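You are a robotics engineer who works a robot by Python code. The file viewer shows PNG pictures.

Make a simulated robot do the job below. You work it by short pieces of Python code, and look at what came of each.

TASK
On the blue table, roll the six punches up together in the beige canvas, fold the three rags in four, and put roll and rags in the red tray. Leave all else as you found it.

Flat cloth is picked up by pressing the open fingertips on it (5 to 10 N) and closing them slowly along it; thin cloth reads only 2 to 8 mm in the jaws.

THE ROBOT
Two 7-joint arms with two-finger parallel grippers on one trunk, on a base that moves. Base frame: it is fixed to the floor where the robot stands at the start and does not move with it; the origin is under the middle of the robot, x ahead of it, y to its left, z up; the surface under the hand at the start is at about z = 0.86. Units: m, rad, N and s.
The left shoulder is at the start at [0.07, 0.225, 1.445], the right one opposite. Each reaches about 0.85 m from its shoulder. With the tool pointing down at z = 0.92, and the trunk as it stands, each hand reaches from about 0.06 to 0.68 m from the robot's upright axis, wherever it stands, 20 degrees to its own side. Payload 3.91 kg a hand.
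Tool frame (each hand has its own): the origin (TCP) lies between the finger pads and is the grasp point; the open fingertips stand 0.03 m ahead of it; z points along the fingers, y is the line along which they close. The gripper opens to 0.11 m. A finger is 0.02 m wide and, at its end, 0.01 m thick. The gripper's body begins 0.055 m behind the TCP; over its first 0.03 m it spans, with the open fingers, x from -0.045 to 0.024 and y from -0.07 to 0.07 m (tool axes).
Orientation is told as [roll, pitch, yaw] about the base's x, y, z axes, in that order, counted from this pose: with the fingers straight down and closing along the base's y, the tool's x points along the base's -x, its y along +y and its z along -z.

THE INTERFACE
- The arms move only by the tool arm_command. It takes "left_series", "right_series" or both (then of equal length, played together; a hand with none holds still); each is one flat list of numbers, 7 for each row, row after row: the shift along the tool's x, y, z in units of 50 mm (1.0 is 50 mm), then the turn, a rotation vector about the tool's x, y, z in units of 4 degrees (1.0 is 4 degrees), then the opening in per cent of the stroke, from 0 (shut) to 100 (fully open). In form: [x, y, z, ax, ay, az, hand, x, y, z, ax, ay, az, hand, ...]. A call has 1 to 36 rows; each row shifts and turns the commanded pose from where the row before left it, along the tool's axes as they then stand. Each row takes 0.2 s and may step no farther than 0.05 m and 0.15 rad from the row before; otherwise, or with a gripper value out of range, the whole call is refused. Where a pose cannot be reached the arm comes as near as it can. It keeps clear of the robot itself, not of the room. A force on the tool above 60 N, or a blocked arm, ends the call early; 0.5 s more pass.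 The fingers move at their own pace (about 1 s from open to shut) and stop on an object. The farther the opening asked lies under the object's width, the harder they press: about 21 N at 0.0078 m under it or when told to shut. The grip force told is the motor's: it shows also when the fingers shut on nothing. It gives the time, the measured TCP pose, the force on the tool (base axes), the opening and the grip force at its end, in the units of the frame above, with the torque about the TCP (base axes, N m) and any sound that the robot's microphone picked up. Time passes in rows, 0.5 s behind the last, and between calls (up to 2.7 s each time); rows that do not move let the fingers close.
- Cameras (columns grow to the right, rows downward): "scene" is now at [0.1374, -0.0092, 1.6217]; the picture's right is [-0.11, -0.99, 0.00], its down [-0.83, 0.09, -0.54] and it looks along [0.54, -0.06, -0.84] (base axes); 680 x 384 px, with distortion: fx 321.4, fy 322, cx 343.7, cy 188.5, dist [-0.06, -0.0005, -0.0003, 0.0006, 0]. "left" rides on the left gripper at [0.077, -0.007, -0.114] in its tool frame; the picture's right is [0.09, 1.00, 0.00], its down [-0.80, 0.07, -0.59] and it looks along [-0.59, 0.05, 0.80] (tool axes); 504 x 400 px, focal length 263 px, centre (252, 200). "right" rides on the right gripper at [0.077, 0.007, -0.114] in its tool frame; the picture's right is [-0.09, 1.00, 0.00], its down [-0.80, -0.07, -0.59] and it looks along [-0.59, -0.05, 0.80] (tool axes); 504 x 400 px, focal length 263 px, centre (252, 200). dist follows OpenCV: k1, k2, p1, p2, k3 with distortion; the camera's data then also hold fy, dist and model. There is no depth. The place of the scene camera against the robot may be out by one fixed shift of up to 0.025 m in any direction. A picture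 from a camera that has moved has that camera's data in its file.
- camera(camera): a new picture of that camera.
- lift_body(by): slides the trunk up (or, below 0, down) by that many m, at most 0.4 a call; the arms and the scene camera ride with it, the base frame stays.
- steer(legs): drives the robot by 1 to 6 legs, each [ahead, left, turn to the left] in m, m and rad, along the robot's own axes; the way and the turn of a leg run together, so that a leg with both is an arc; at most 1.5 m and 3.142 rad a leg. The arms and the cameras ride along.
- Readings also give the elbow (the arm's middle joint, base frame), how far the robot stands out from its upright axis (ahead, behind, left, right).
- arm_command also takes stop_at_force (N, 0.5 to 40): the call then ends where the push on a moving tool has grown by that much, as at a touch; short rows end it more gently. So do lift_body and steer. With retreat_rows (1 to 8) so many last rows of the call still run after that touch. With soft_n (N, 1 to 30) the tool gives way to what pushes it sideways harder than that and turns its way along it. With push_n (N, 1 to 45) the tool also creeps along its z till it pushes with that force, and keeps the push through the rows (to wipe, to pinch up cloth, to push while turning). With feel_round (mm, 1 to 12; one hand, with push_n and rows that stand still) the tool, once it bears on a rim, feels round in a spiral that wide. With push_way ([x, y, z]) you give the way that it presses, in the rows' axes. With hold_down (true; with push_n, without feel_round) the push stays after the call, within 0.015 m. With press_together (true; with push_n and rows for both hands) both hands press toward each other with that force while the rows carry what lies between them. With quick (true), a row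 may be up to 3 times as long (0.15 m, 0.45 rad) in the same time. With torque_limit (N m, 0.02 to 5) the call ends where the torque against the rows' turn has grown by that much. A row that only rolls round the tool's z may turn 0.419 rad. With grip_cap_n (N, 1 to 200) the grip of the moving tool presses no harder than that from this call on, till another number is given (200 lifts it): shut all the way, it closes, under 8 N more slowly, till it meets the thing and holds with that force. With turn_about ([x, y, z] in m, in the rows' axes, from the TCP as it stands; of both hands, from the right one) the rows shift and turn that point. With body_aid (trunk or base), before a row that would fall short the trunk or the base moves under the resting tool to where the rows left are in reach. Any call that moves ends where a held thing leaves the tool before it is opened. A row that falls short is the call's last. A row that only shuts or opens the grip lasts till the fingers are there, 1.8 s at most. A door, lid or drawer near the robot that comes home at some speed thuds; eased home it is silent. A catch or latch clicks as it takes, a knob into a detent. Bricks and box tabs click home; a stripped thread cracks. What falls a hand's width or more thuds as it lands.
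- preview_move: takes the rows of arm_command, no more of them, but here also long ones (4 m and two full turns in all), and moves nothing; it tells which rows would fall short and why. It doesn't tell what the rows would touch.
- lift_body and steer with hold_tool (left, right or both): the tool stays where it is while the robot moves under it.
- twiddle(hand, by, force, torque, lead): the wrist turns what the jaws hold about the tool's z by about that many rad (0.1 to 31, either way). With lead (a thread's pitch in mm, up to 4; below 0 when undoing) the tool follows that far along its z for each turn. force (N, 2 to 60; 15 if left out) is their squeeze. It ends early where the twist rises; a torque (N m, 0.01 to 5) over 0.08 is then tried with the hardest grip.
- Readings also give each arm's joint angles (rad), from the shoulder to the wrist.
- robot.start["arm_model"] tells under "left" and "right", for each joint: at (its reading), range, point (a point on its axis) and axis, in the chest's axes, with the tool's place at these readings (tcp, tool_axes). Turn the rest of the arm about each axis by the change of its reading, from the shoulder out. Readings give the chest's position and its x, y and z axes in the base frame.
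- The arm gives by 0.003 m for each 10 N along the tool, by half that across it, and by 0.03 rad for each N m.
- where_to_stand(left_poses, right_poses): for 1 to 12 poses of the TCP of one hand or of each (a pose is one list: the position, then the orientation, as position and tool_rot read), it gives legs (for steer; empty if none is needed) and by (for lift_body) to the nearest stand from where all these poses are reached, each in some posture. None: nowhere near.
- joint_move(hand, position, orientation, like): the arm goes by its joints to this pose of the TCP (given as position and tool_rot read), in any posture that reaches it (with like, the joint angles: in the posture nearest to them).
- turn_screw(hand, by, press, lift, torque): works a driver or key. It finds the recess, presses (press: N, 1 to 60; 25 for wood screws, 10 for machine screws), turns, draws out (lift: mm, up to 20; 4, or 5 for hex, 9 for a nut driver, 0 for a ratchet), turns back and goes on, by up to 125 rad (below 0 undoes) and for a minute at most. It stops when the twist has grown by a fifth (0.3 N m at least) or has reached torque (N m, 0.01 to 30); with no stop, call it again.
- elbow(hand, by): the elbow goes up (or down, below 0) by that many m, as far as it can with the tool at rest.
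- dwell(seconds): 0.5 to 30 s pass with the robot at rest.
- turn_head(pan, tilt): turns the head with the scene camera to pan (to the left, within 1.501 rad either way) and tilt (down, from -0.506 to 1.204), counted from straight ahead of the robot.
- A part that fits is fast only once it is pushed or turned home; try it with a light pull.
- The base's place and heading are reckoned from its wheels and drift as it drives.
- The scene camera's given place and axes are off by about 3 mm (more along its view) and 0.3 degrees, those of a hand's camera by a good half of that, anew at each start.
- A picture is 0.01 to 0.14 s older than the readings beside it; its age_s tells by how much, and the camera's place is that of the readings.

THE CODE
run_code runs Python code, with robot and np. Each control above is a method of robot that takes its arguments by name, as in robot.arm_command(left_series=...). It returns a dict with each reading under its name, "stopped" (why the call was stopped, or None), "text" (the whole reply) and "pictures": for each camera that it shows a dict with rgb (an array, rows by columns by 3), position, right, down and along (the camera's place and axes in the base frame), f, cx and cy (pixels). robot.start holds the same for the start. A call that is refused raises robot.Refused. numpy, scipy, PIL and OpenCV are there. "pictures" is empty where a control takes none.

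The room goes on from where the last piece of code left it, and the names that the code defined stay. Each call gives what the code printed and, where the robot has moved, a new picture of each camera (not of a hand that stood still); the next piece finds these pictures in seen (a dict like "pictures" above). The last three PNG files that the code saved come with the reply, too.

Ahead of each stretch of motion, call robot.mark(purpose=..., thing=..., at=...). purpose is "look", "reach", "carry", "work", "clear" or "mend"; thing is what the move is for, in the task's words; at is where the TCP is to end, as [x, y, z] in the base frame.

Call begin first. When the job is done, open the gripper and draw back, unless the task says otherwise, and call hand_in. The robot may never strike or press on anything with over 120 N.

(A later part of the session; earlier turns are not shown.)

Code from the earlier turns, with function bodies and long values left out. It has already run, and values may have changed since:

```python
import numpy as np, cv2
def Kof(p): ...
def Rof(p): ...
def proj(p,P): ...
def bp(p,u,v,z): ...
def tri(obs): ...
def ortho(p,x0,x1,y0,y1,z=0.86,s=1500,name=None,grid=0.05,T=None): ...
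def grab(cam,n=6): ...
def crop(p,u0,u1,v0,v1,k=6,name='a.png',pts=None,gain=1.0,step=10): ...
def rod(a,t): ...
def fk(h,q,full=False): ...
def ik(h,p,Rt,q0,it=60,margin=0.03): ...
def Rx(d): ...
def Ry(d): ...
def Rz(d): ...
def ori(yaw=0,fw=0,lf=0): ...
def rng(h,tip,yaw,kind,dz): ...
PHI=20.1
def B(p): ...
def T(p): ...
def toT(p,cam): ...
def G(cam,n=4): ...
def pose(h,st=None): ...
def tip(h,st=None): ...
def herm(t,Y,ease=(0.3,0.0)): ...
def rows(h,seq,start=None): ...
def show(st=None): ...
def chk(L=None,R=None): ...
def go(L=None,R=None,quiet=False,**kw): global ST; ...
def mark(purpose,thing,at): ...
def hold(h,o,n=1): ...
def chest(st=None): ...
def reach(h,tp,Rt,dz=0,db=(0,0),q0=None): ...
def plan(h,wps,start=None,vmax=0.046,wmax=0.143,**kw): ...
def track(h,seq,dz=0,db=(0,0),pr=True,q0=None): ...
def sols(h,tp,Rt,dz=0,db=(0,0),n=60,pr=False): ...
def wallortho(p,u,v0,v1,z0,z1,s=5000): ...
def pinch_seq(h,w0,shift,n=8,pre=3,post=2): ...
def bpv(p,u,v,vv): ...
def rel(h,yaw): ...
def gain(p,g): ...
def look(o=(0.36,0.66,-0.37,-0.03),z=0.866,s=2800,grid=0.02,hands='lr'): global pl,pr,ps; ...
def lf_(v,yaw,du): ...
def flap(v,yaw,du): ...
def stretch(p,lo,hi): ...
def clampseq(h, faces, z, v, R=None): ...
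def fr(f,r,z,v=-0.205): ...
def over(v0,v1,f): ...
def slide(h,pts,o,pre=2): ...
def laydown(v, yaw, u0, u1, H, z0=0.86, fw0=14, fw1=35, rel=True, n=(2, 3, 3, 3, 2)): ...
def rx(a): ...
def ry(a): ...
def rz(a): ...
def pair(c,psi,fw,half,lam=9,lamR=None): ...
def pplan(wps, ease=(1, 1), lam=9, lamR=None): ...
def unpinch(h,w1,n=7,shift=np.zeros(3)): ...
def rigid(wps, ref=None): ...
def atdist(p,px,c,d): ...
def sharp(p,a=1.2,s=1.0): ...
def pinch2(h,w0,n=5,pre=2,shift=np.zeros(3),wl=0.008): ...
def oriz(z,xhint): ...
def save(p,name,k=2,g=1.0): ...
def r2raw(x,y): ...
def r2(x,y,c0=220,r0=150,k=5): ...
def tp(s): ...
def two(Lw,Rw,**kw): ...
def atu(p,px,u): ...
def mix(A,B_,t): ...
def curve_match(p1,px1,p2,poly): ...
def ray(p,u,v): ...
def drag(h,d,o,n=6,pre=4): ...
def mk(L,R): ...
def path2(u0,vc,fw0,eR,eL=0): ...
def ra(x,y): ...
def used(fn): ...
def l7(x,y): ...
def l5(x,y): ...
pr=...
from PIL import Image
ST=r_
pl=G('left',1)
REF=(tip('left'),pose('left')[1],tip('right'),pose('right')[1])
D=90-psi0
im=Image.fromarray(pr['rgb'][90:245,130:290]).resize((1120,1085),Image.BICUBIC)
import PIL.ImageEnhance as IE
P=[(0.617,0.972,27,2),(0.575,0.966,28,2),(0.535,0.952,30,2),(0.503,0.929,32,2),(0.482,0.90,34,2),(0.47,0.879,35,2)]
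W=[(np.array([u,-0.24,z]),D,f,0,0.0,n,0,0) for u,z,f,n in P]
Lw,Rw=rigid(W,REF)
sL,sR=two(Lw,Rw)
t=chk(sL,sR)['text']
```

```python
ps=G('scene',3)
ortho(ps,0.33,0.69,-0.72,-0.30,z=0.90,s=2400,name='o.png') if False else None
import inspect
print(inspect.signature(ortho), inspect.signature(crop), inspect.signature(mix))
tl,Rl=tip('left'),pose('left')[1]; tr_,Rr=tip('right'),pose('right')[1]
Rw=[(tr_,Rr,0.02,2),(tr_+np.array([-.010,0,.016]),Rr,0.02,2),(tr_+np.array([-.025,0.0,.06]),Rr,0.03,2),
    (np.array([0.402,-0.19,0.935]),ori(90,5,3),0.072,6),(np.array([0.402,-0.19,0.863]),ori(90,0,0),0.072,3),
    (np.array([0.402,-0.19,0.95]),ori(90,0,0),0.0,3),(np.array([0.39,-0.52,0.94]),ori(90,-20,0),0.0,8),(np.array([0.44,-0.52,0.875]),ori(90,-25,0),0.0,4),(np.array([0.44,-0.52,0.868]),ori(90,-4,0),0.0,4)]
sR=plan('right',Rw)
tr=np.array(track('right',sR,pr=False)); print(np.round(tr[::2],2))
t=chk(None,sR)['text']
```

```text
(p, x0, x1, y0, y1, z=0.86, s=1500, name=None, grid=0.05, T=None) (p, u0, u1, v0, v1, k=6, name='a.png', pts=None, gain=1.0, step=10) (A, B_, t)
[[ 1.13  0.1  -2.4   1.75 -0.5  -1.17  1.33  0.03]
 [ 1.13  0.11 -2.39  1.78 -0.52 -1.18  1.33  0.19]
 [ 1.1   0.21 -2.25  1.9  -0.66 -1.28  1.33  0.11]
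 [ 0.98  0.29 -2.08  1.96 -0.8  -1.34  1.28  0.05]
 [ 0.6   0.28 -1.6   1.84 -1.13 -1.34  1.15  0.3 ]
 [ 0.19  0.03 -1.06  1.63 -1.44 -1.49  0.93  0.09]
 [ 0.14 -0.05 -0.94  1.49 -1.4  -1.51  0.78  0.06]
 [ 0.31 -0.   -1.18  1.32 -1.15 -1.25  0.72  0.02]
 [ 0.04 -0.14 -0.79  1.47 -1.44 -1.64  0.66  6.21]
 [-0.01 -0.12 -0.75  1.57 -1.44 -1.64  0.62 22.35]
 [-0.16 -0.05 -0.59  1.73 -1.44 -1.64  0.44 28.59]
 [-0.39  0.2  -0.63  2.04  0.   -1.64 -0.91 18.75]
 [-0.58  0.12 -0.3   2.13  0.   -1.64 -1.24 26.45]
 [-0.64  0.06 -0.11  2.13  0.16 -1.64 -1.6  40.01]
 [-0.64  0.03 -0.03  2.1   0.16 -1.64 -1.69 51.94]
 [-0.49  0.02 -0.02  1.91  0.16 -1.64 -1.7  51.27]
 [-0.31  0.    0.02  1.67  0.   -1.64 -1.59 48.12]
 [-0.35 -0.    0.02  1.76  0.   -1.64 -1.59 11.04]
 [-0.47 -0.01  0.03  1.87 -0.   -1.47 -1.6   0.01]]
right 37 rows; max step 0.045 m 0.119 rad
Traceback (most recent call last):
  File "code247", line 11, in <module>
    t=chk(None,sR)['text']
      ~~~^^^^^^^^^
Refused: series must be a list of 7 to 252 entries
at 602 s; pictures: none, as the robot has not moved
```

```python
import types
fs=[(k,v) for k,v in globals().items() if isinstance(v,types.FunctionType)]
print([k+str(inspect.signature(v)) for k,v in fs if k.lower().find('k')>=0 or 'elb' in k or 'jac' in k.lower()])
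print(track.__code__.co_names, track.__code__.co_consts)
am=robot.start['arm_model']['right']
print(am)
```

```text
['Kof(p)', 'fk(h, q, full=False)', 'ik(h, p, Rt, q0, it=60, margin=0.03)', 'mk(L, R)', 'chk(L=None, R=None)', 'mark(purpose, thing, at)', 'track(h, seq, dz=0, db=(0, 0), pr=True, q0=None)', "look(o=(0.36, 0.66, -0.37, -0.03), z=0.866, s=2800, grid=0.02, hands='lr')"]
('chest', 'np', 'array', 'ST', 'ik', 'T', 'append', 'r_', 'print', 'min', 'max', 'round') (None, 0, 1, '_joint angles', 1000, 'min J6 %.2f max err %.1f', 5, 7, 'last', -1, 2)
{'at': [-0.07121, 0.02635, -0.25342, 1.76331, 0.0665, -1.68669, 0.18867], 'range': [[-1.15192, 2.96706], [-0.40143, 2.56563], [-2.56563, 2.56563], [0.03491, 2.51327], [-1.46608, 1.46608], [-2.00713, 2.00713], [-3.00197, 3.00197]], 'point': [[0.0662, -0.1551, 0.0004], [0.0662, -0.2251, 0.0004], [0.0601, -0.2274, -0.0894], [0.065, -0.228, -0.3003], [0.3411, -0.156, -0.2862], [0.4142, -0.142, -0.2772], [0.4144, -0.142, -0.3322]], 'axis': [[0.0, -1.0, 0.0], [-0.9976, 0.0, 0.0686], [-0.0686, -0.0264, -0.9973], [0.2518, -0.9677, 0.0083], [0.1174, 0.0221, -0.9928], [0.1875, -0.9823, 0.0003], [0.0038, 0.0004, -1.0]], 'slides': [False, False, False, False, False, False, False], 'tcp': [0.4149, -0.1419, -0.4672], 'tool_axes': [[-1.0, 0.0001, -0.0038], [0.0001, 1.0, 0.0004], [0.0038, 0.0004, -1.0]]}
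at 602 s; pictures: none, as the robot has not moved
```

```python
print(sR[0]); print(fk('right',np.array(ST['right_joint angles']),True).__class__, [np.shape(x) for x in fk('right',np.array(ST['right_joint angles']),True)])
from scipy.optimize import least_squares
from scipy.spatial.transform import Rotation as Rot_
def family(h,tp_,R_,j2s=(0.0,0.3,0.6,0.9,1.2,1.5)):
    pc,Rc=chest()
    tcp=np.array(tp_)-0.03*R_[:,2]
    p=Rc.T@(tcp-pc); Rt=Rc.T@R_
    out=[]
    q=np.array(ST[h+'_joint angles'])
    rg=np.array(robot.start['arm_model'][h]['range'])
    for j2 in j2s:
        best=None
        for seed in (q,np.array([0,j2,-0.5,1.8,-0.3,-1.3,q[6]]),np.array([0.8,j2,-1.8,1.8,-0.5,-1.0,q[6]]),np.array([0,j2,-0.5,1.8,-0.3,-1.3,-q[6]])):
            def res(x):
                qq=np.r_[x[0],j2,x[1:]]
                f=fk(h,qq)
                return np.r_[f[0]-p,0.2*Rot_.from_matrix(f[1]@Rt.T).as_rotvec()]
            x0=np.delete(seed,1); lo=np.delete(rg[:,0],1); hi=np.delete(rg[:,1],1)
            r=least_squares(res,np.clip(x0,lo+1e-3,hi-1e-3),bounds=(lo,hi))
            if r.cost<1e-7:
                qq=np.r_[r.x[0],j2,r.x[1:]]
                if best is None or qq[5]>best[5]: best=qq
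        out.append(best)
    return out
for h,yaw in (('right',90),('left',-90)):
    for nm,tp_,fw in (('grasp',(0.402,-0.19,0.863),0),('up',(0.402,-0.19,0.94),0),('pre',(0.39,-0.52,0.92),-20),('down',(0.44,-0.52,0.875),-25)):
        o_=family(h,tp_,ori(yaw,fw,0))
        print(h,nm,[None if q is None else (round(q[1],1),round(q[4],2),round(q[5],2)) for q in o_])
```

```text
(array([ 0.45299934, -0.29270503,  0.9031    ]), array([[ 0.08993584, -0.82243232,  0.56170867],
       [-0.99223675, -0.02534954,  0.12175237],
       [-0.08589403, -0.56829788, -0.8183274 ]]), np.float64(0.01))
<class 'tuple'> [(3,), (3, 3), (7, 3), (7, 3)]
right grasp [(np.float64(0.0), np.float64(-1.14), np.float64(-1.27)), None, None, None, None, None]
right up [(np.float64(0.0), np.float64(-0.38), np.float64(-1.68)), None, None, None, None, None]
right pre [(np.float64(0.0), np.float64(0.01), np.float64(-1.86)), (np.float64(0.3), np.float64(0.88), np.float64(-1.94)), None, (np.float64(0.9), np.float64(-1.1), np.float64(-0.16)), None, None]
right down [(np.float64(0.0), np.float64(-0.01), np.float64(-1.86)), None, (np.float64(0.6), np.float64(-0.93), np.float64(0.17)), None, None, None]
left grasp [None, (np.float64(0.3), np.float64(-0.73), np.float64(-0.49)), (np.float64(0.6), np.float64(-1.03), np.float64(-0.77)), None, None, None]
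left up [(np.float64(0.0), np.float64(-1.24), np.float64(-1.66)), (np.float64(0.3), np.float64(-0.84), np.float64(-0.43)), (np.float64(0.6), np.float64(-1.25), np.float64(-0.67)), None, None, None]
left pre [None, None, None, None, None, None]
left down [None, None, None, None, None, None]
at 602 s; pictures: none, as the robot has not moved
```

```python
rng=np.random.default_rng(0)
def sols(h,tp_,R_,n=60):
    pc,Rc=chest()
    tcp=np.array(tp_)-0.03*R_[:,2]
    p=Rc.T@(tcp-pc); Rt=Rc.T@R_
    rg=np.array(robot.start['arm_model'][h]['range']); lo,hi=rg[:,0]+0.03,rg[:,1]-0.03
    def res(q):
        f=fk(h,q); return np.r_[f[0]-p,0.2*Rot_.from_matrix(f[1]@Rt.T).as_rotvec()]
    out=[]
    for i in range(n):
        r=least_squares(res,rng.uniform(lo,hi),bounds=(lo,hi),max_nfev=60)
        if r.cost<1e-7:
            el=pc+Rc@fk(h,r.x,True)[2][3]
            out.append(np.r_[el,r.x])
    out=np.array(out)
    if len(out)==0: return out
    out=out[np.argsort(out[:,2])]
    return out
np.set_printoptions(precision=2,suppress=True,linewidth=160)
for h,yaw in (('right',90),('left',-90)):
    for nm,tp_,fw in (('up',(0.402,-0.19,0.94),0),('down',(0.44,-0.52,0.875),-25)):
        o_=sols(h,tp_,ori(yaw,fw,0))
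        print(h,nm,len(o_))
        if len(o_): print(o_[np.linspace(0,len(o_)-1,min(7,len(o_))).astype(int)])
np.set_printoptions(precision=4,suppress=True,linewidth=160)
```

```text
right up 19
[[ 0.23 -0.51  1.14  0.    0.04 -1.11  1.71  0.18 -1.67 -0.64]
 [ 0.26 -0.5   1.15  0.09  0.02 -1.28  1.65  0.79 -1.7  -1.08]
 [ 0.22 -0.47  1.15 -0.06 -0.11 -0.79  1.62 -1.   -1.71  0.22]
 [ 0.22 -0.44  1.15 -0.07 -0.22 -0.68  1.52 -1.41 -1.78  0.52]
 [ 0.46 -0.47  1.27  0.94 -0.07 -1.73  1.52 -1.43 -0.63  1.6 ]
 [ 0.46 -0.47  1.27  0.96 -0.08 -1.75  1.52 -1.41 -0.6   1.61]
 [ 0.5  -0.4   1.4   1.47 -0.33 -2.24  1.63 -0.94 -0.13  1.95]]
right down 22
[[ 0.19 -0.48  1.15 -0.18 -0.11  0.21  1.61 -0.52 -1.88 -1.25]
 [ 0.21 -0.57  1.15 -0.11  0.21 -0.35  1.54  0.95 -1.94 -2.21]
 [ 0.38 -0.7   1.27  0.73  0.74 -1.39  1.43 -1.43 -0.27  0.64]
 [ 0.39 -0.7   1.27  0.75  0.74 -1.42  1.43 -1.42 -0.26  0.65]
 [ 0.39 -0.7   1.28  0.77  0.74 -1.45  1.43 -1.4  -0.24  0.66]
 [ 0.4  -0.7   1.29  0.85  0.74 -1.57  1.45 -1.35 -0.18  0.69]
 [ 0.49 -0.65  1.39  1.43  0.5  -2.53  1.58 -0.76  0.26  1.05]]
left up 23
[[ 0.21  0.05  1.16 -0.06  0.44 -1.11  2.01  1.44 -1.7  -1.85]
 [ 0.1  -0.04  1.17 -0.47  0.1  -0.28  2.08 -0.93 -1.62 -0.35]
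 [ 0.11  0.02  1.18 -0.47  0.3  -0.52  2.13 -0.07 -1.58 -0.91]
 [ 0.39  0.1   1.25  0.72  0.63 -1.5   2.01 -1.43 -0.8   1.29]
 [ 0.39  0.1   1.26  0.74  0.64 -1.52  2.02 -1.42 -0.79  1.3 ]
 [ 0.42  0.1   1.29  0.92  0.62 -1.72  2.03 -1.31 -0.71  1.35]
 [ 0.52 -0.03  1.45  1.64  0.13 -2.54  2.1  -0.66 -0.37  1.76]]
left down 0
at 602 s; pictures: none, as the robot has not moved
```

```python
tl,Rl=tip('left'),pose('left')[1]; tr_,Rr=tip('right'),pose('right')[1]
Lw=[(tl,Rl,0.02,2),(tl+np.array([-.009,0,.016]),Rl,0.02,2),(tl+np.array([-.02,0.005,.06]),Rl,0.03,2),(np.array([0.48,-0.02,0.985]),ori(-90,25,-8),0.05,5)]
Rw=[(tr_,Rr,0.02,2),(tr_+np.array([-.009,0,.016]),Rr,0.02,2),(tr_+np.array([-.02,0.0,.06]),Rr,0.03,2),(np.array([0.44,-0.28,0.965]),ori(90,25,7),0.072,5)]
sL,sR=two(Lw,Rw)
t=chk(sL,sR)['text']
for h,s in (('left',sL),('right',sR)): print(np.array(track(h,s,pr=False))[-1])
if 'short' not in t:
    mark('clear','orange rag',(0.44,-0.28,0.965))
    go(sL,sR)
look(o=(0.32,0.85,-0.70,0.05),z=0.865,s=1400,hands='lr')
```

```text
left 12 rows; max step 0.039 m 0.042 rad
right 12 rows; max step 0.024 m 0.042 rad
every row is in reach
[ 1.1592  1.5203 -2.125   2.2772 -0.1963 -0.6072  0.2177  0.0108]
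[ 0.6974  0.4307 -1.6287  2.0129 -1.1068 -1.3179  1.2282  0.1268]
left tip [ 0.4783 -0.0202  0.985 ] z [ 0.424 -0.126 -0.897] x [ 0.    0.99 -0.14] open 0.0504 gf 0.0 F [-0.3 -0.6 -2.5] q [ 0.89  1.53 -1.87  2.29 -0.18 -0.61  0.19]
right tip [ 0.4398 -0.2795  0.9652] z [ 0.424  0.104 -0.9  ] x [ 0.    -0.993 -0.115] open 0.0723 gf 0.0 F [ 0.4 -1.   0.5] q [ 0.66  0.43 -1.6   2.02 -1.11 -1.35  1.2 ]
t 611.0 stopped None chest [ 0.155 -0.286  1.444] {"left joints allow a turn about the tool's z of": [3.142, -2.793], "right joints allow a turn about the tool's z of": [4.887, -4.014], 'stops so far': 2}
at 611 s; pictures: scene, right, left, o.png, l.png, r.png
```

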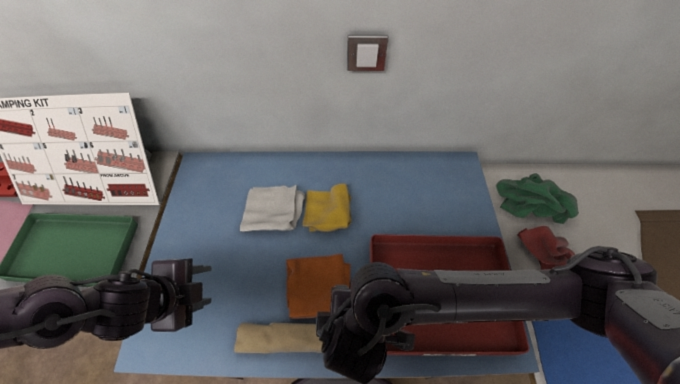

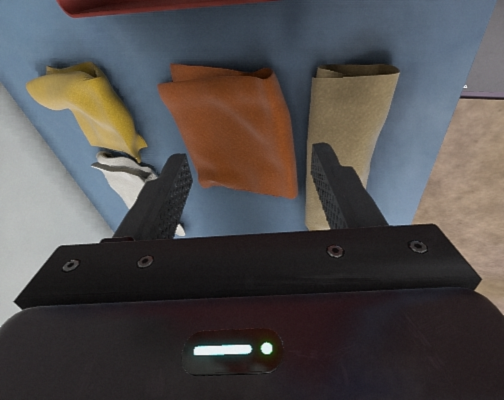

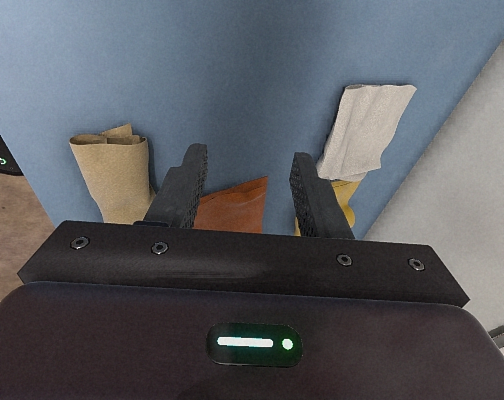

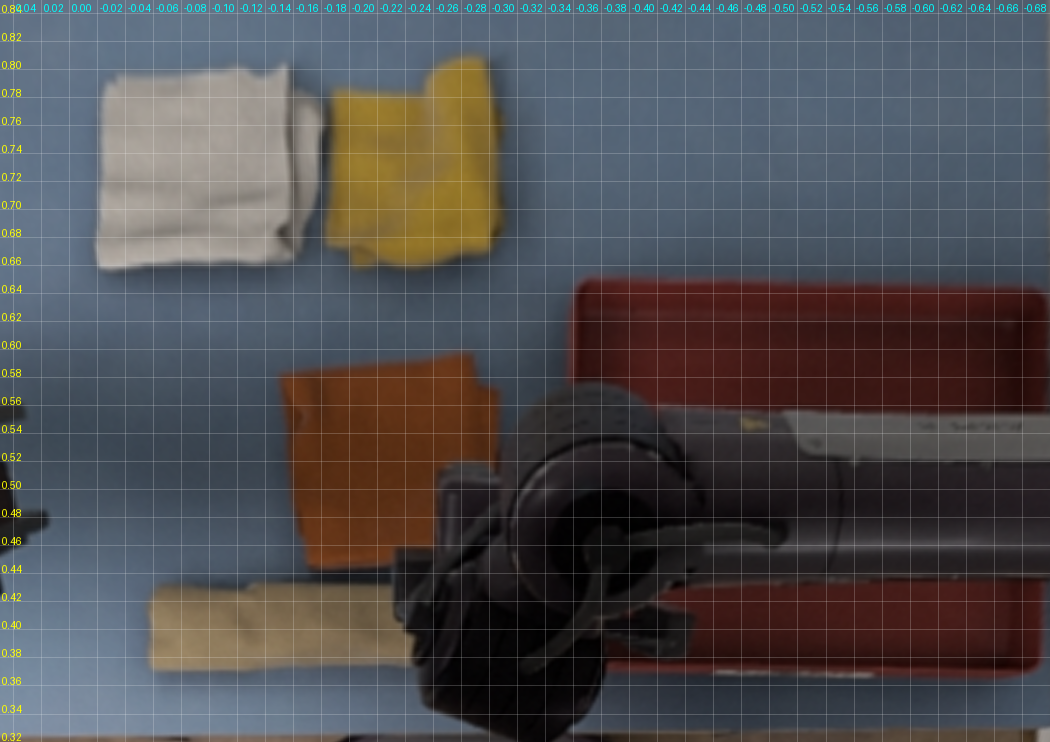

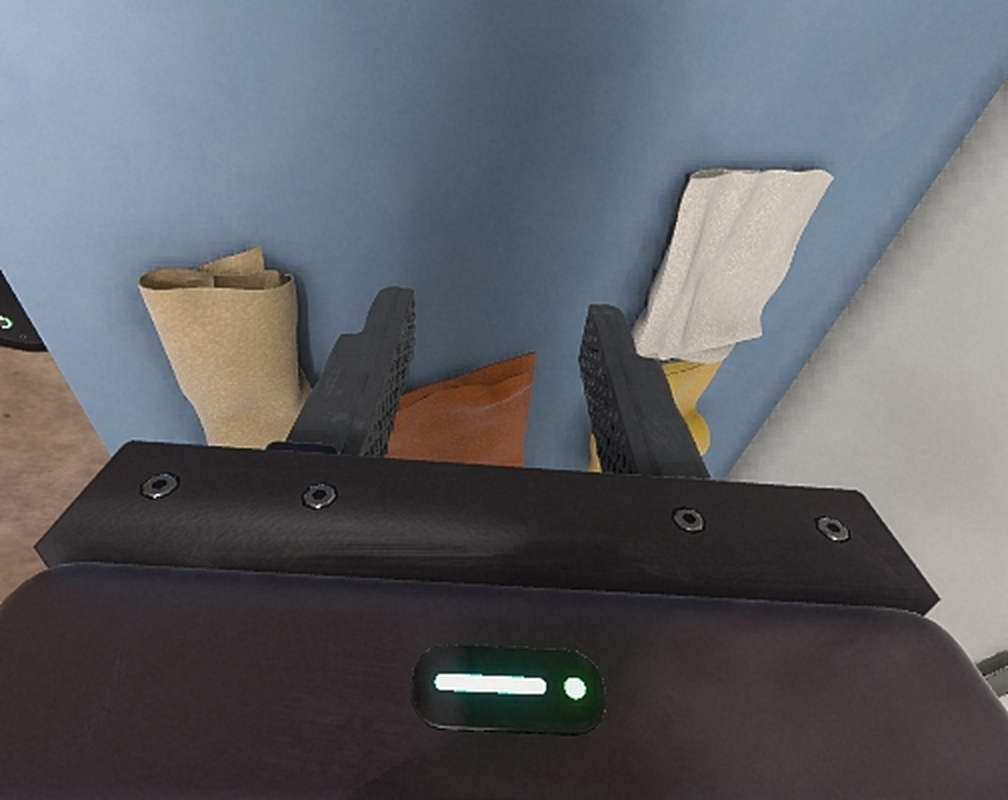

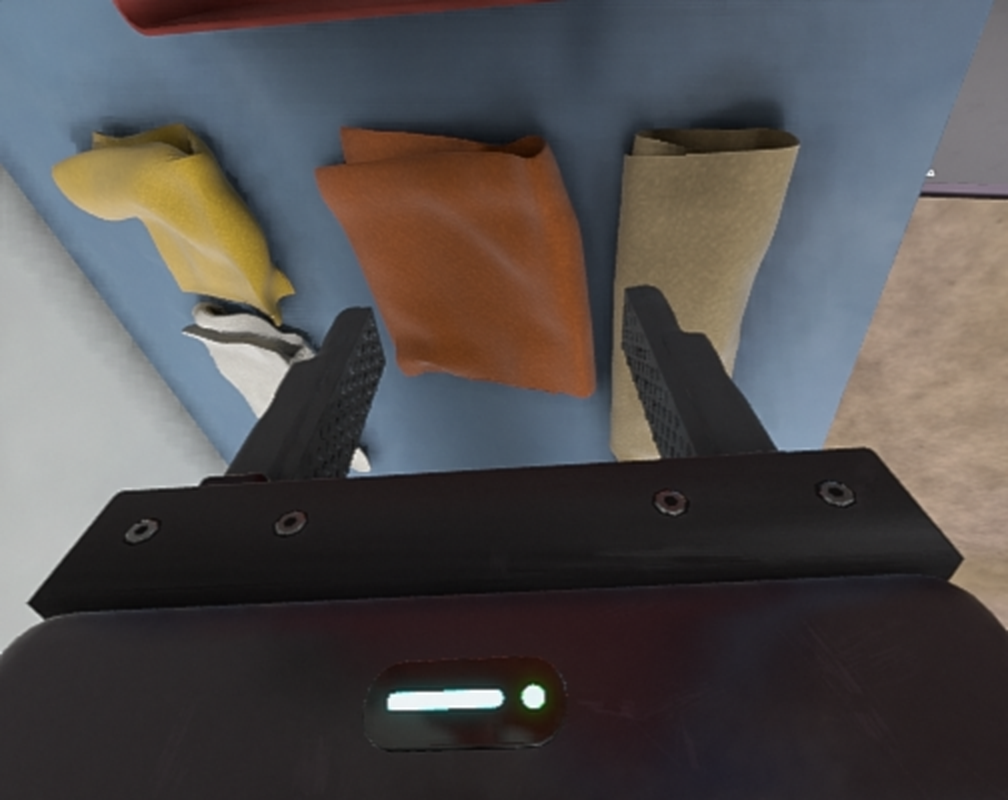

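```python
print(pr.keys())
for nm,pts in dict(roll_rear=[(625,160),(618,250),(613,350),(611,440)],roll_front=[(798,148),(765,245),(740,340)],orange_front=[(545,140),(580,230),(590,300),(596,385)]).items():
    for x,y in pts:
        print(nm,[np.round(bp(pr,x/2,y/2,z),3) for z in (0.866,0.878)])
print(np.round(proj(pr,np.array([[0.43,-0.19,0.875]])),1) if False else '')
o_=sols('right',(0.40,-0.19,0.95),ori(90,0,0),n=80); print(np.round(o_[o_[:,2]>1.2],2))
```

```text
dict_keys(['position', 'right', 'down', 'along', 'f', 'cx', 'cy', 'age_s', 'rgb', 'cam', 't'])
roll_rear [array([ 0.43 , -0.292,  0.866]), array([ 0.426, -0.297,  0.878])]
roll_rear [array([ 0.432, -0.253,  0.866]), array([ 0.429, -0.259,  0.878])]
roll_rear [array([ 0.434, -0.195,  0.866]), array([ 0.431, -0.205,  0.878])]
roll_rear [array([ 0.435, -0.124,  0.866]), array([ 0.432, -0.138,  0.878])]
roll_front [array([ 0.368, -0.297,  0.866]), array([ 0.368, -0.301,  0.878])]
roll_front [array([ 0.372, -0.26 ,  0.866]), array([ 0.372, -0.266,  0.878])]
roll_front [array([ 0.374, -0.212,  0.866]), array([ 0.374, -0.221,  0.878])]
orange_front [array([ 0.463, -0.3  ,  0.866]), array([ 0.458, -0.304,  0.878])]
orange_front [array([ 0.45 , -0.261,  0.866]), array([ 0.445, -0.267,  0.878])]
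orange_front [array([ 0.446, -0.224,  0.866]), array([ 0.442, -0.232,  0.878])]
orange_front [array([ 0.444, -0.168,  0.866]), array([ 0.44 , -0.179,  0.878])]

[[ 0.47 -0.47  1.28  0.98 -0.08 -1.75  1.55 -1.43 -0.59  1.64]
 [ 0.47 -0.47  1.28  0.98 -0.08 -1.75  1.55 -1.43 -0.59  1.65]
 [ 0.47 -0.47  1.28  0.98 -0.08 -1.75  1.55 -1.43 -0.59  1.65]
 [ 0.47 -0.47  1.28  0.98 -0.08 -1.75  1.55 -1.43 -0.58  1.65]
 [ 0.47 -0.47  1.28  0.99 -0.08 -1.76  1.56 -1.43 -0.58  1.65]
 [ 0.47 -0.47  1.28  0.99 -0.08 -1.76  1.56 -1.42 -0.57  1.65]
 [ 0.47 -0.47  1.28  1.01 -0.08 -1.78  1.56 -1.41 -0.56  1.66]
 [ 0.47 -0.47  1.28  1.02 -0.09 -1.78  1.56 -1.4  -0.55  1.66]
 [ 0.47 -0.46  1.29  1.03 -0.09 -1.8   1.56 -1.39 -0.54  1.67]
 [ 0.48 -0.46  1.3   1.06 -0.1  -1.83  1.57 -1.37 -0.51  1.69]
 [ 0.49 -0.45  1.32  1.14 -0.13 -1.91  1.59 -1.3  -0.43  1.73]
 [ 0.49 -0.45  1.33  1.19 -0.15 -1.95  1.6  -1.26 -0.39  1.76]]
at 611 s; pictures: none, as the robot has not moved
```

```python
like=np.array([1.3,-0.2,-2.06,1.62,-1.15,-0.28,1.83])
pg=np.array([0.398,-0.19,0.945]); Rg=ori(90,0,0)
pc,Rc=chest()
qg=ik('right',Rc.T@(pg-0.03*Rg[:,2]-pc),Rc.T@Rg,like)
print(qg)
qg=np.array(qg[0]) if isinstance(qg,tuple) else qg
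q0_=np.array(ST['right_joint angles'])
for s in np.linspace(0,1,7):
    f=fk('right',q0_+(qg-q0_)*s); Rr_=Rc@f[1]; print(np.round(pc+Rc@f[0]+0.03*Rr_[:,2],3),np.round(Rr_[:,2],2))
Rw=[(np.array([0.398,-0.19,0.863]),Rg,0.064,3),
    (np.array([0.398,-0.19,0.95]),Rg,0.0,3),(np.array([0.39,-0.52,0.94]),ori(90,-15,0),0.0,8),(np.array([0.44,-0.52,0.875]),ori(90,-22,0),0.0,4),(np.array([0.44,-0.52,0.868]),ori(90,-4,0),0.0,4),(np.array([0.44,-0.52,0.96]),ori(90,0,0),0.06,4),(np.array([0.46,-0.28,0.92]),ori(90,5,7),0.06,6)]
try:
    sR=plan('right',Rw,start=(pg-0.03*Rg[:,2],Rg,0.064))
except Exception as e:
    print('E',e); sR=plan('right',Rw,start=(pg-0.03*Rg[:,2],Rg))
print(sR[0][0])
tr=np.array(track('right',sR,pr=False,q0=qg)); print(np.round(tr[::2],2))
```

```text
(array([ 1.2933, -0.2072, -2.0673,  1.6118, -1.1421, -0.2887,  1.8268]), np.float64(3.551279337731827e-05))
[ 0.437 -0.28   0.966] [ 0.43  0.1  -0.9 ]
[ 0.424 -0.239  0.961] [ 0.33  0.18 -0.93]
[ 0.41  -0.21   0.956] [ 0.24  0.21 -0.95]
[ 0.399 -0.191  0.952] [ 0.15  0.21 -0.97]
[ 0.391 -0.183  0.948] [ 0.08  0.17 -0.98]
[ 0.391 -0.183  0.945] [ 0.03  0.09 -1.  ]
[ 0.398 -0.19   0.945] [ 0.  0. -1.]
E too many values to unpack (expected 2)
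[ 0.398  -0.19    0.9465]
[[ 1.24 -0.22 -2.12  1.54 -1.08 -0.31  1.78  0.01]
 [ 1.14 -0.26 -2.22  1.37 -0.97 -0.31  1.68  0.01]
 [ 1.26 -0.22 -2.1   1.57 -1.11 -0.3   1.8   0.02]
 [ 1.31 -0.18 -2.06  1.65 -1.15 -0.29  1.83  0.14]
 [ 1.33 -0.02 -2.09  1.8  -1.11 -0.32  1.8   0.01]
 [ 1.39  0.24 -2.18  1.99 -1.01 -0.34  1.68  0.04]
 [ 1.46  0.54 -2.31  2.09 -0.91 -0.31  1.44  0.04]
 [ 1.53  0.76 -2.42  2.1  -0.86 -0.24  1.2   0.02]
 [ 1.55  0.82 -2.46  2.05 -0.86 -0.15  1.1   0.29]
 [ 1.47  0.71 -2.43  1.85 -0.84 -0.02  1.06  0.01]
 [ 1.38  0.59 -2.41  1.61 -0.83  0.14  1.    0.01]
 [ 1.39  0.67 -2.44  1.74 -0.73 -0.1   1.02  0.01]
 [ 1.38  0.73 -2.47  1.84 -0.63 -0.31  1.    0.01]
 [ 1.51  0.82 -2.48  2.01 -0.69 -0.37  1.03  0.01]
 [ 1.64  0.9  -2.48  2.16 -0.79 -0.39  1.07  0.  ]
 [ 1.58  0.82 -2.43  2.15 -0.76 -0.42  1.14  0.01]
 [ 1.47  0.58 -2.32  2.07 -0.78 -0.45  1.33  0.04]
 [ 1.37  0.34 -2.21  1.92 -0.83 -0.46  1.47  0.02]
 [ 1.32  0.2  -2.16  1.81 -0.85 -0.47  1.51  0.  ]]
at 611 s; pictures: none, as the robot has not moved
```

```python
def tobase(tp_,R_):
    Rz_=Rot_.from_euler('z',PHI if abs(PHI)<3.2 and abs(PHI-0.3508)<0.01 else np.radians(PHI)).as_matrix()
    Rb=Rz_@R_; pb=Rz_@(np.array(tp_)-0.03*R_[:,2])
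    e=Rot_.from_matrix(Rb@np.diag([-1.,1,-1]).T).as_euler('xyz')
    return [float(x) for x in pb],[float(x) for x in e]
print(PHI,tobase(tip('right'),pose('right')[1]),ST['right_position'],ST['right_tool_rot'])
pb,eb=tobase(pg,Rg)
a_,b_=tobase(tip('right'),pose('right')[1])
if np.allclose(a_,ST['right_position'],atol=1e-3) and np.allclose(b_,ST['right_tool_rot'],atol=5e-3):
    mark('reach','roll',(0.398,-0.19,0.893))
    ST=robot.joint_move(hand='right',position=pb,orientation=eb,like=[float(x) for x in qg]); show()
    look(o=(0.32,0.85,-0.70,0.05),z=0.865,s=1400,hands='r')
```

```text
20.1 ([0.4981999999999999, -0.11859999999999998, 0.9921999999999997], [-0.43800000000000017, -0.11499999999999977, 1.9219999999999997]) [0.4982, -0.1186, 0.9922] [-0.438, -0.115, 1.922]
left tip [ 0.4787 -0.021   0.9846] z [ 0.424 -0.126 -0.897] x [ 0.    0.99 -0.14] open 0.0504 gf 0.1 F [-0.1 -1.2 -0.5] q [ 0.89  1.53 -1.87  2.29 -0.18 -0.62  0.19]
right tip [ 0.3978 -0.1901  0.9453] z [ 0.004  0.    -1.   ] x [ 0.003 -1.     0.   ] open 0.0723 gf 0.1 F [ 0.5  0.1 -0.5] q [ 1.27 -0.2  -2.05  1.62 -1.17 -0.32  1.82]
t 613.0 stopped None chest [ 0.156 -0.285  1.445] {'stops so far': 2}
at 613 s; pictures: scene, right, o.png, r.png
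```

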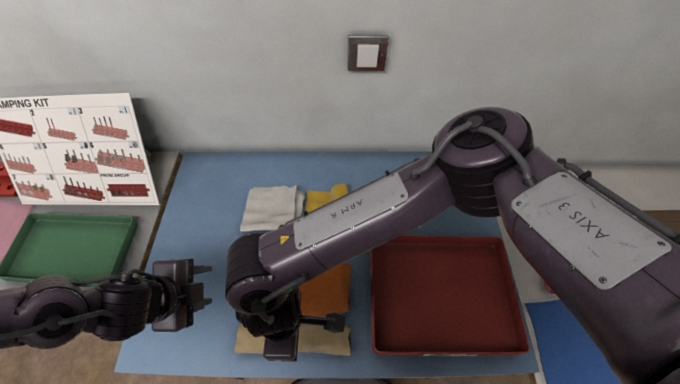

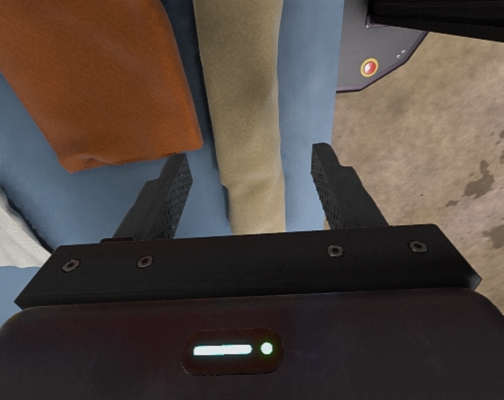

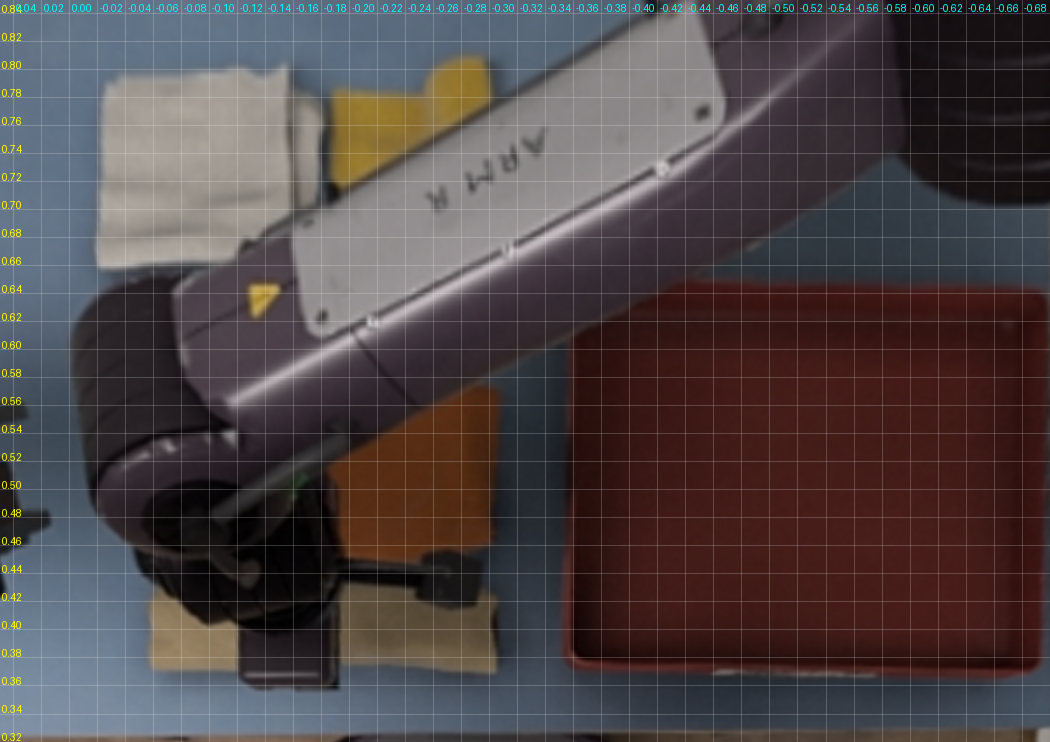

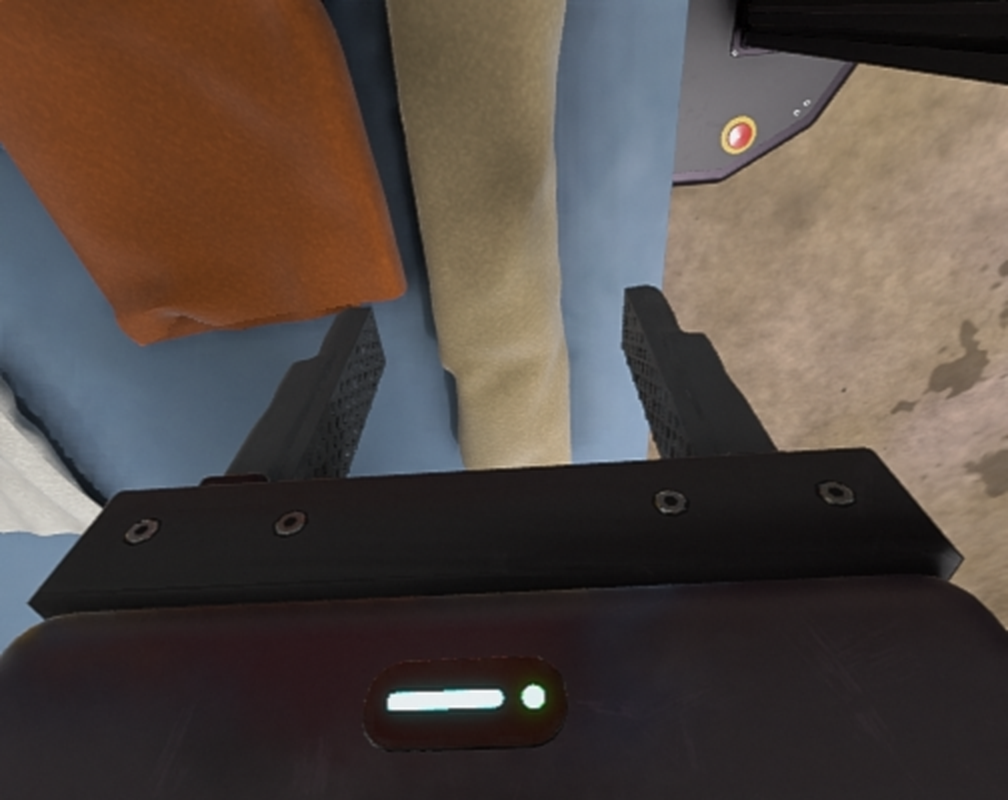

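```python
for nm,pts in dict(roll_rear=[(408,160),(420,240),(428,290)],roll_front=[(554,160),(557,240),(561,290)],orange_front=[(370,160),(392,240),(404,285)]).items():
    for x,y in pts:
        print(nm,[np.round(bp(pr,x/2,y/2,z),3) for z in (0.866,0.878)])
print(ps['position'])
im=ortho(ps,0.33,0.69,-0.72,-0.32,z=0.90,s=2600,name='o.png',grid=0.02)
Image.open('o.png').point(lambda v:min(255,int(v*1.6))).save('o.png')
```

```text
roll_rear [array([ 0.434, -0.223,  0.866]), array([ 0.432, -0.225,  0.878])]
roll_rear [array([ 0.435, -0.191,  0.866]), array([ 0.433, -0.195,  0.878])]
roll_rear [array([ 0.436, -0.167,  0.866]), array([ 0.433, -0.173,  0.878])]
roll_front [array([ 0.376, -0.218,  0.866]), array([ 0.377, -0.22 ,  0.878])]
roll_front [array([ 0.376, -0.186,  0.866]), array([ 0.377, -0.19 ,  0.878])]
roll_front [array([ 0.375, -0.162,  0.866]), array([ 0.376, -0.168,  0.878])]
orange_front [array([ 0.449, -0.224,  0.866]), array([ 0.446, -0.226,  0.878])]
orange_front [array([ 0.447, -0.192,  0.866]), array([ 0.444, -0.196,  0.878])]
orange_front [array([ 0.446, -0.171,  0.866]), array([ 0.443, -0.176,  0.878])]
[ 0.2915 -0.2904  1.6156]
at 613 s; pictures: o.png
```

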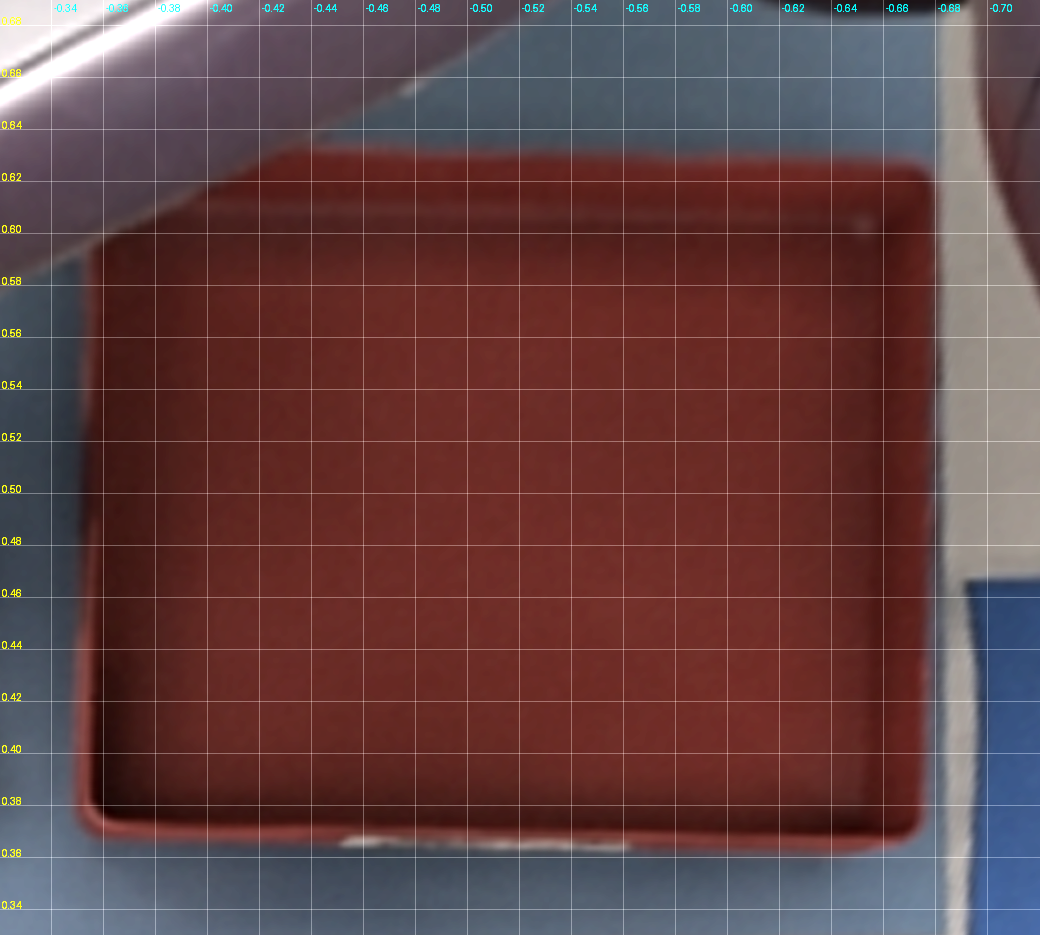

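```python
g=np.array([0.400,-0.19,0.863])
sR=plan('right',[(np.array([0.400,-0.19,0.90]),Rg,0.065,2),(g,Rg,0.065,3)])
mark('reach','roll',g+np.array([0,0,.03]))
go(None,sR)
pr=G('right',1); Image.fromarray(pr['rgb']).resize((1008,800),Image.BICUBIC).save('r.png')
```

```text
left tip [ 0.4788 -0.0205  0.9846] z [ 0.424 -0.126 -0.897] x [ 0.    0.99 -0.14] open 0.0504 gf 0.0 F [-1.  -0.2 -2.3] q [ 0.89  1.53 -1.87  2.29 -0.18 -0.62  0.2 ]
right tip [ 0.3994 -0.1897  0.8627] z [-0.004 -0.002 -1.   ] x [-0.004 -1.     0.002] open 0.0653 gf 0.1 F [ 0.3 -0.   0.3] q [ 1.04 -0.19 -2.09  1.36 -1.06 -0.42  1.58]
t 614.4 stopped None chest [ 0.156 -0.285  1.443] {"right joints allow a turn about the tool's z of": [4.363, -1.047], 'stops so far': 2}
at 614 s; pictures: scene, right, r.png
```

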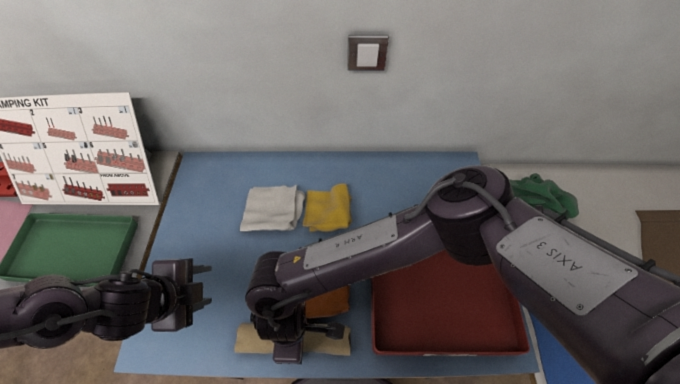

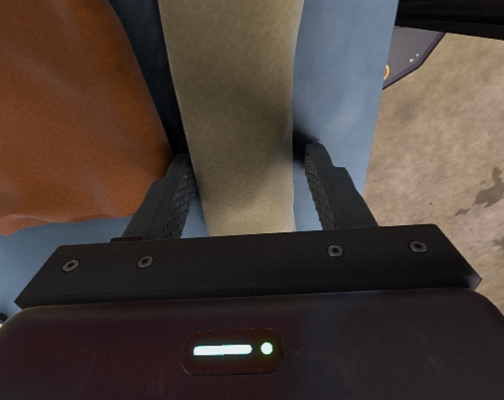

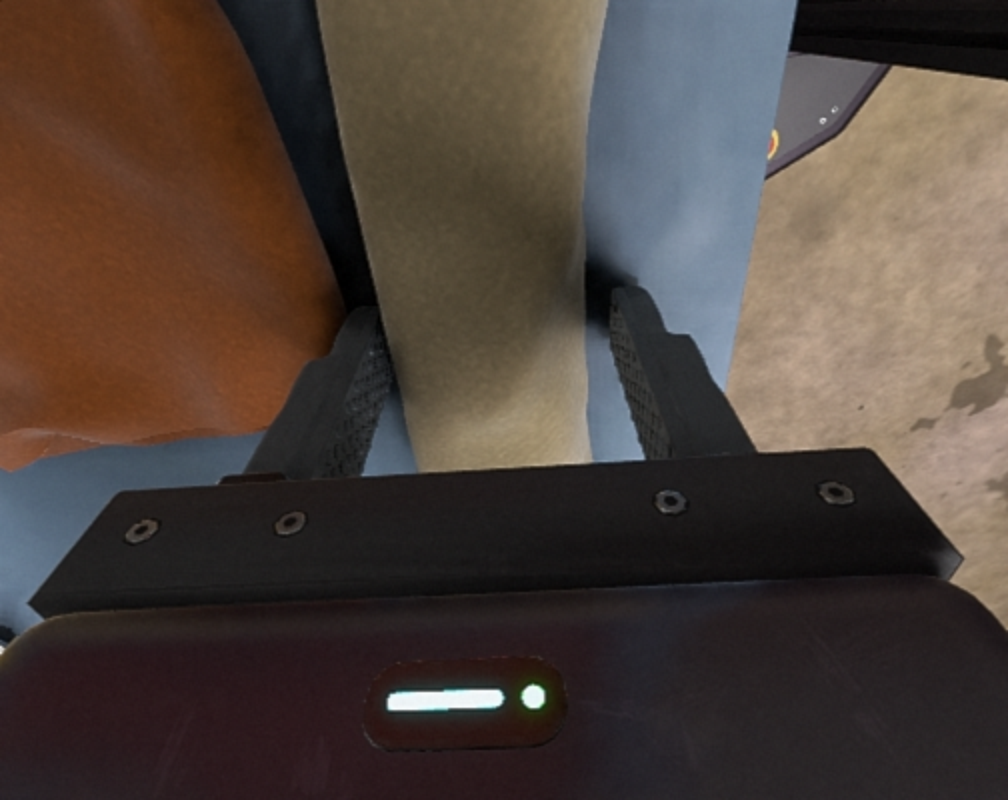

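```python
g=tip('right'); Rr=pose('right')[1]
sR=plan('right',[(g+np.array([0.002,0,0]),Rg,0.036,4),(g+np.array([0.002,0,0]),Rg,0.0,1),(g+np.array([0.002,0,0]),Rg,0.0,2)])
print([round(float(s[2]),3) for s in sR])
go(None,sR)
pr=G('right',1); Image.fromarray(pr['rgb']).resize((1008,800),Image.BICUBIC).save('r.png')
```

```text
[0.058, 0.051, 0.043, 0.036, 0.0, 0.0, 0.0]
left tip [ 0.4786 -0.0205  0.9846] z [ 0.424 -0.126 -0.897] x [ 0.    0.99 -0.14] open 0.0504 gf 0.1 F [-1.1 -0.1 -2.3] q [ 0.89  1.53 -1.87  2.29 -0.18 -0.62  0.2 ]
right tip [ 0.4012 -0.1891  0.8635] z [-0.005  0.003 -1.   ] x [-0.002 -1.    -0.003] open 0.0385 gf 20.3 F [-1.6 -0.2  2.5] q [ 1.04 -0.18 -2.09  1.36 -1.05 -0.42  1.57]
t 616.5 stopped None chest [ 0.156 -0.285  1.443] {'left_mean force': [-0.96, -0.46, -2.28], 'right_mean force': [-1.32, -0.65, 2.67], "right joints allow a turn about the tool's z of": [4.363, -1.047], 'stops so far': 2}
at 617 s; pictures: scene, right, r.png
```

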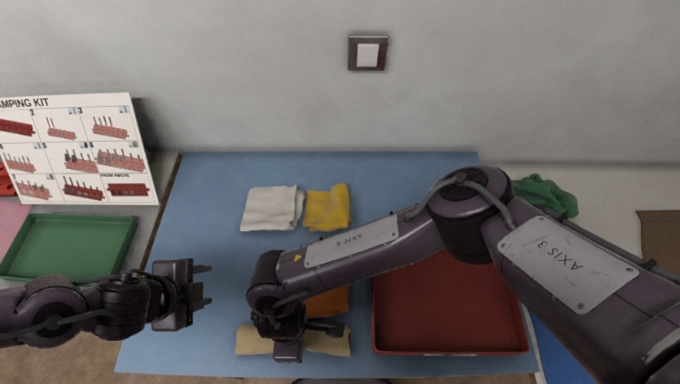

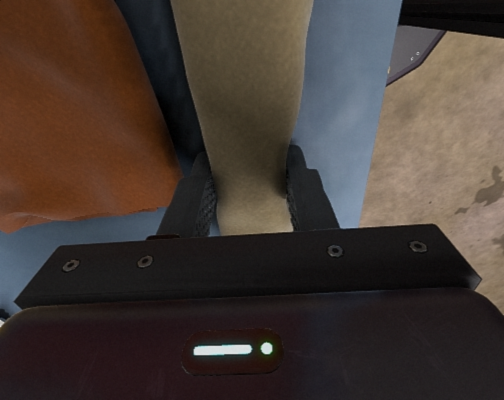

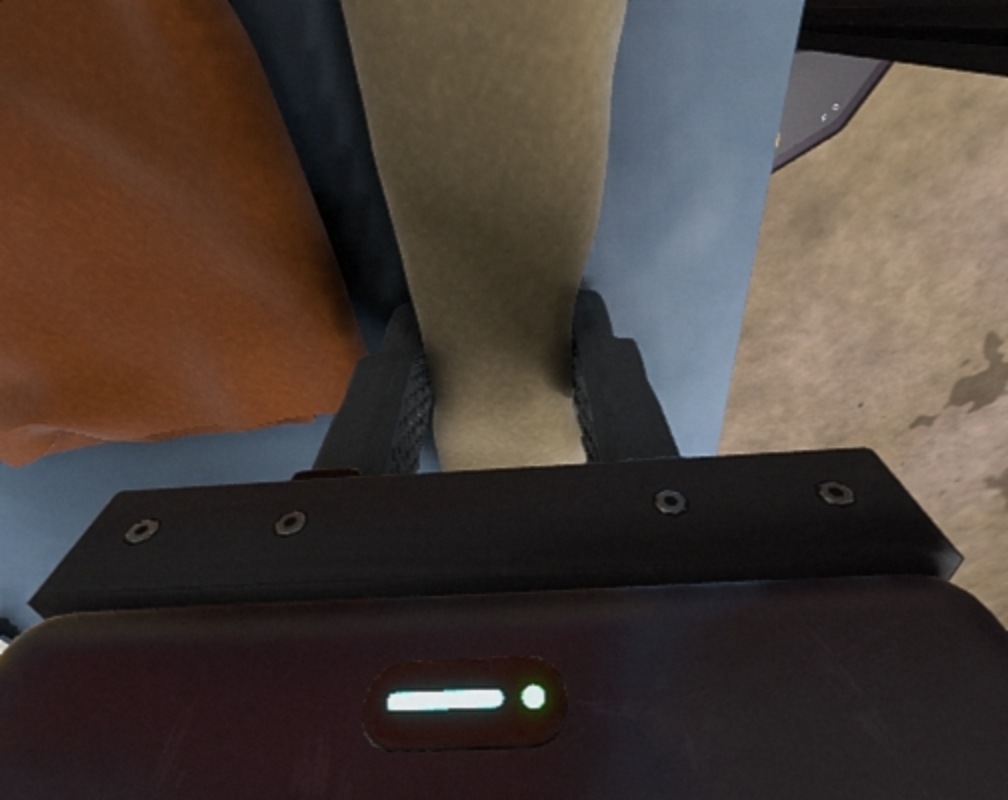

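```python
g=tip('right')
sR=plan('right',[(g+np.array([0,0,0.012]),Rg,0.0,2),(g+np.array([0,0,0.05]),ori(90,-5,0),0.0,3),(np.array([0.403,-0.195,0.958]),ori(90,-12,0),0.0,4)])
t=chk(None,sR)['text']
if 'short' not in t:
    mark('carry','roll',(0.43,-0.523,0.896))
    go(None,sR)
look(o=(0.32,0.85,-0.70,0.05),z=0.865,s=1400,hands='lr')
```

```text
right 9 rows; max step 0.014 m 0.035 rad
every row is in reach
left tip [ 0.4789 -0.0206  0.9845] z [ 0.424 -0.126 -0.897] x [ 0.    0.99 -0.14] open 0.0504 gf 0.0 F [-0.3 -2.8 -1.9] q [ 0.89  1.53 -1.87  2.29 -0.18 -0.62  0.19]
right tip [ 0.403  -0.1956  0.9572] z [-0.2   -0.003 -0.98 ] x [ 0.005 -1.     0.002] open 0.0374 gf 17.4 F [-0.7  1.9 -6.3] q [ 1.18 -0.08 -1.87  1.53 -1.28 -0.18  1.61]
t 619.6 stopped None chest [ 0.157 -0.285  1.444] {"right joints allow a turn about the tool's z of": [1.396, -3.316], 'stops so far': 2}
at 621 s; pictures: scene, right, o.png, l.png, r.png
```

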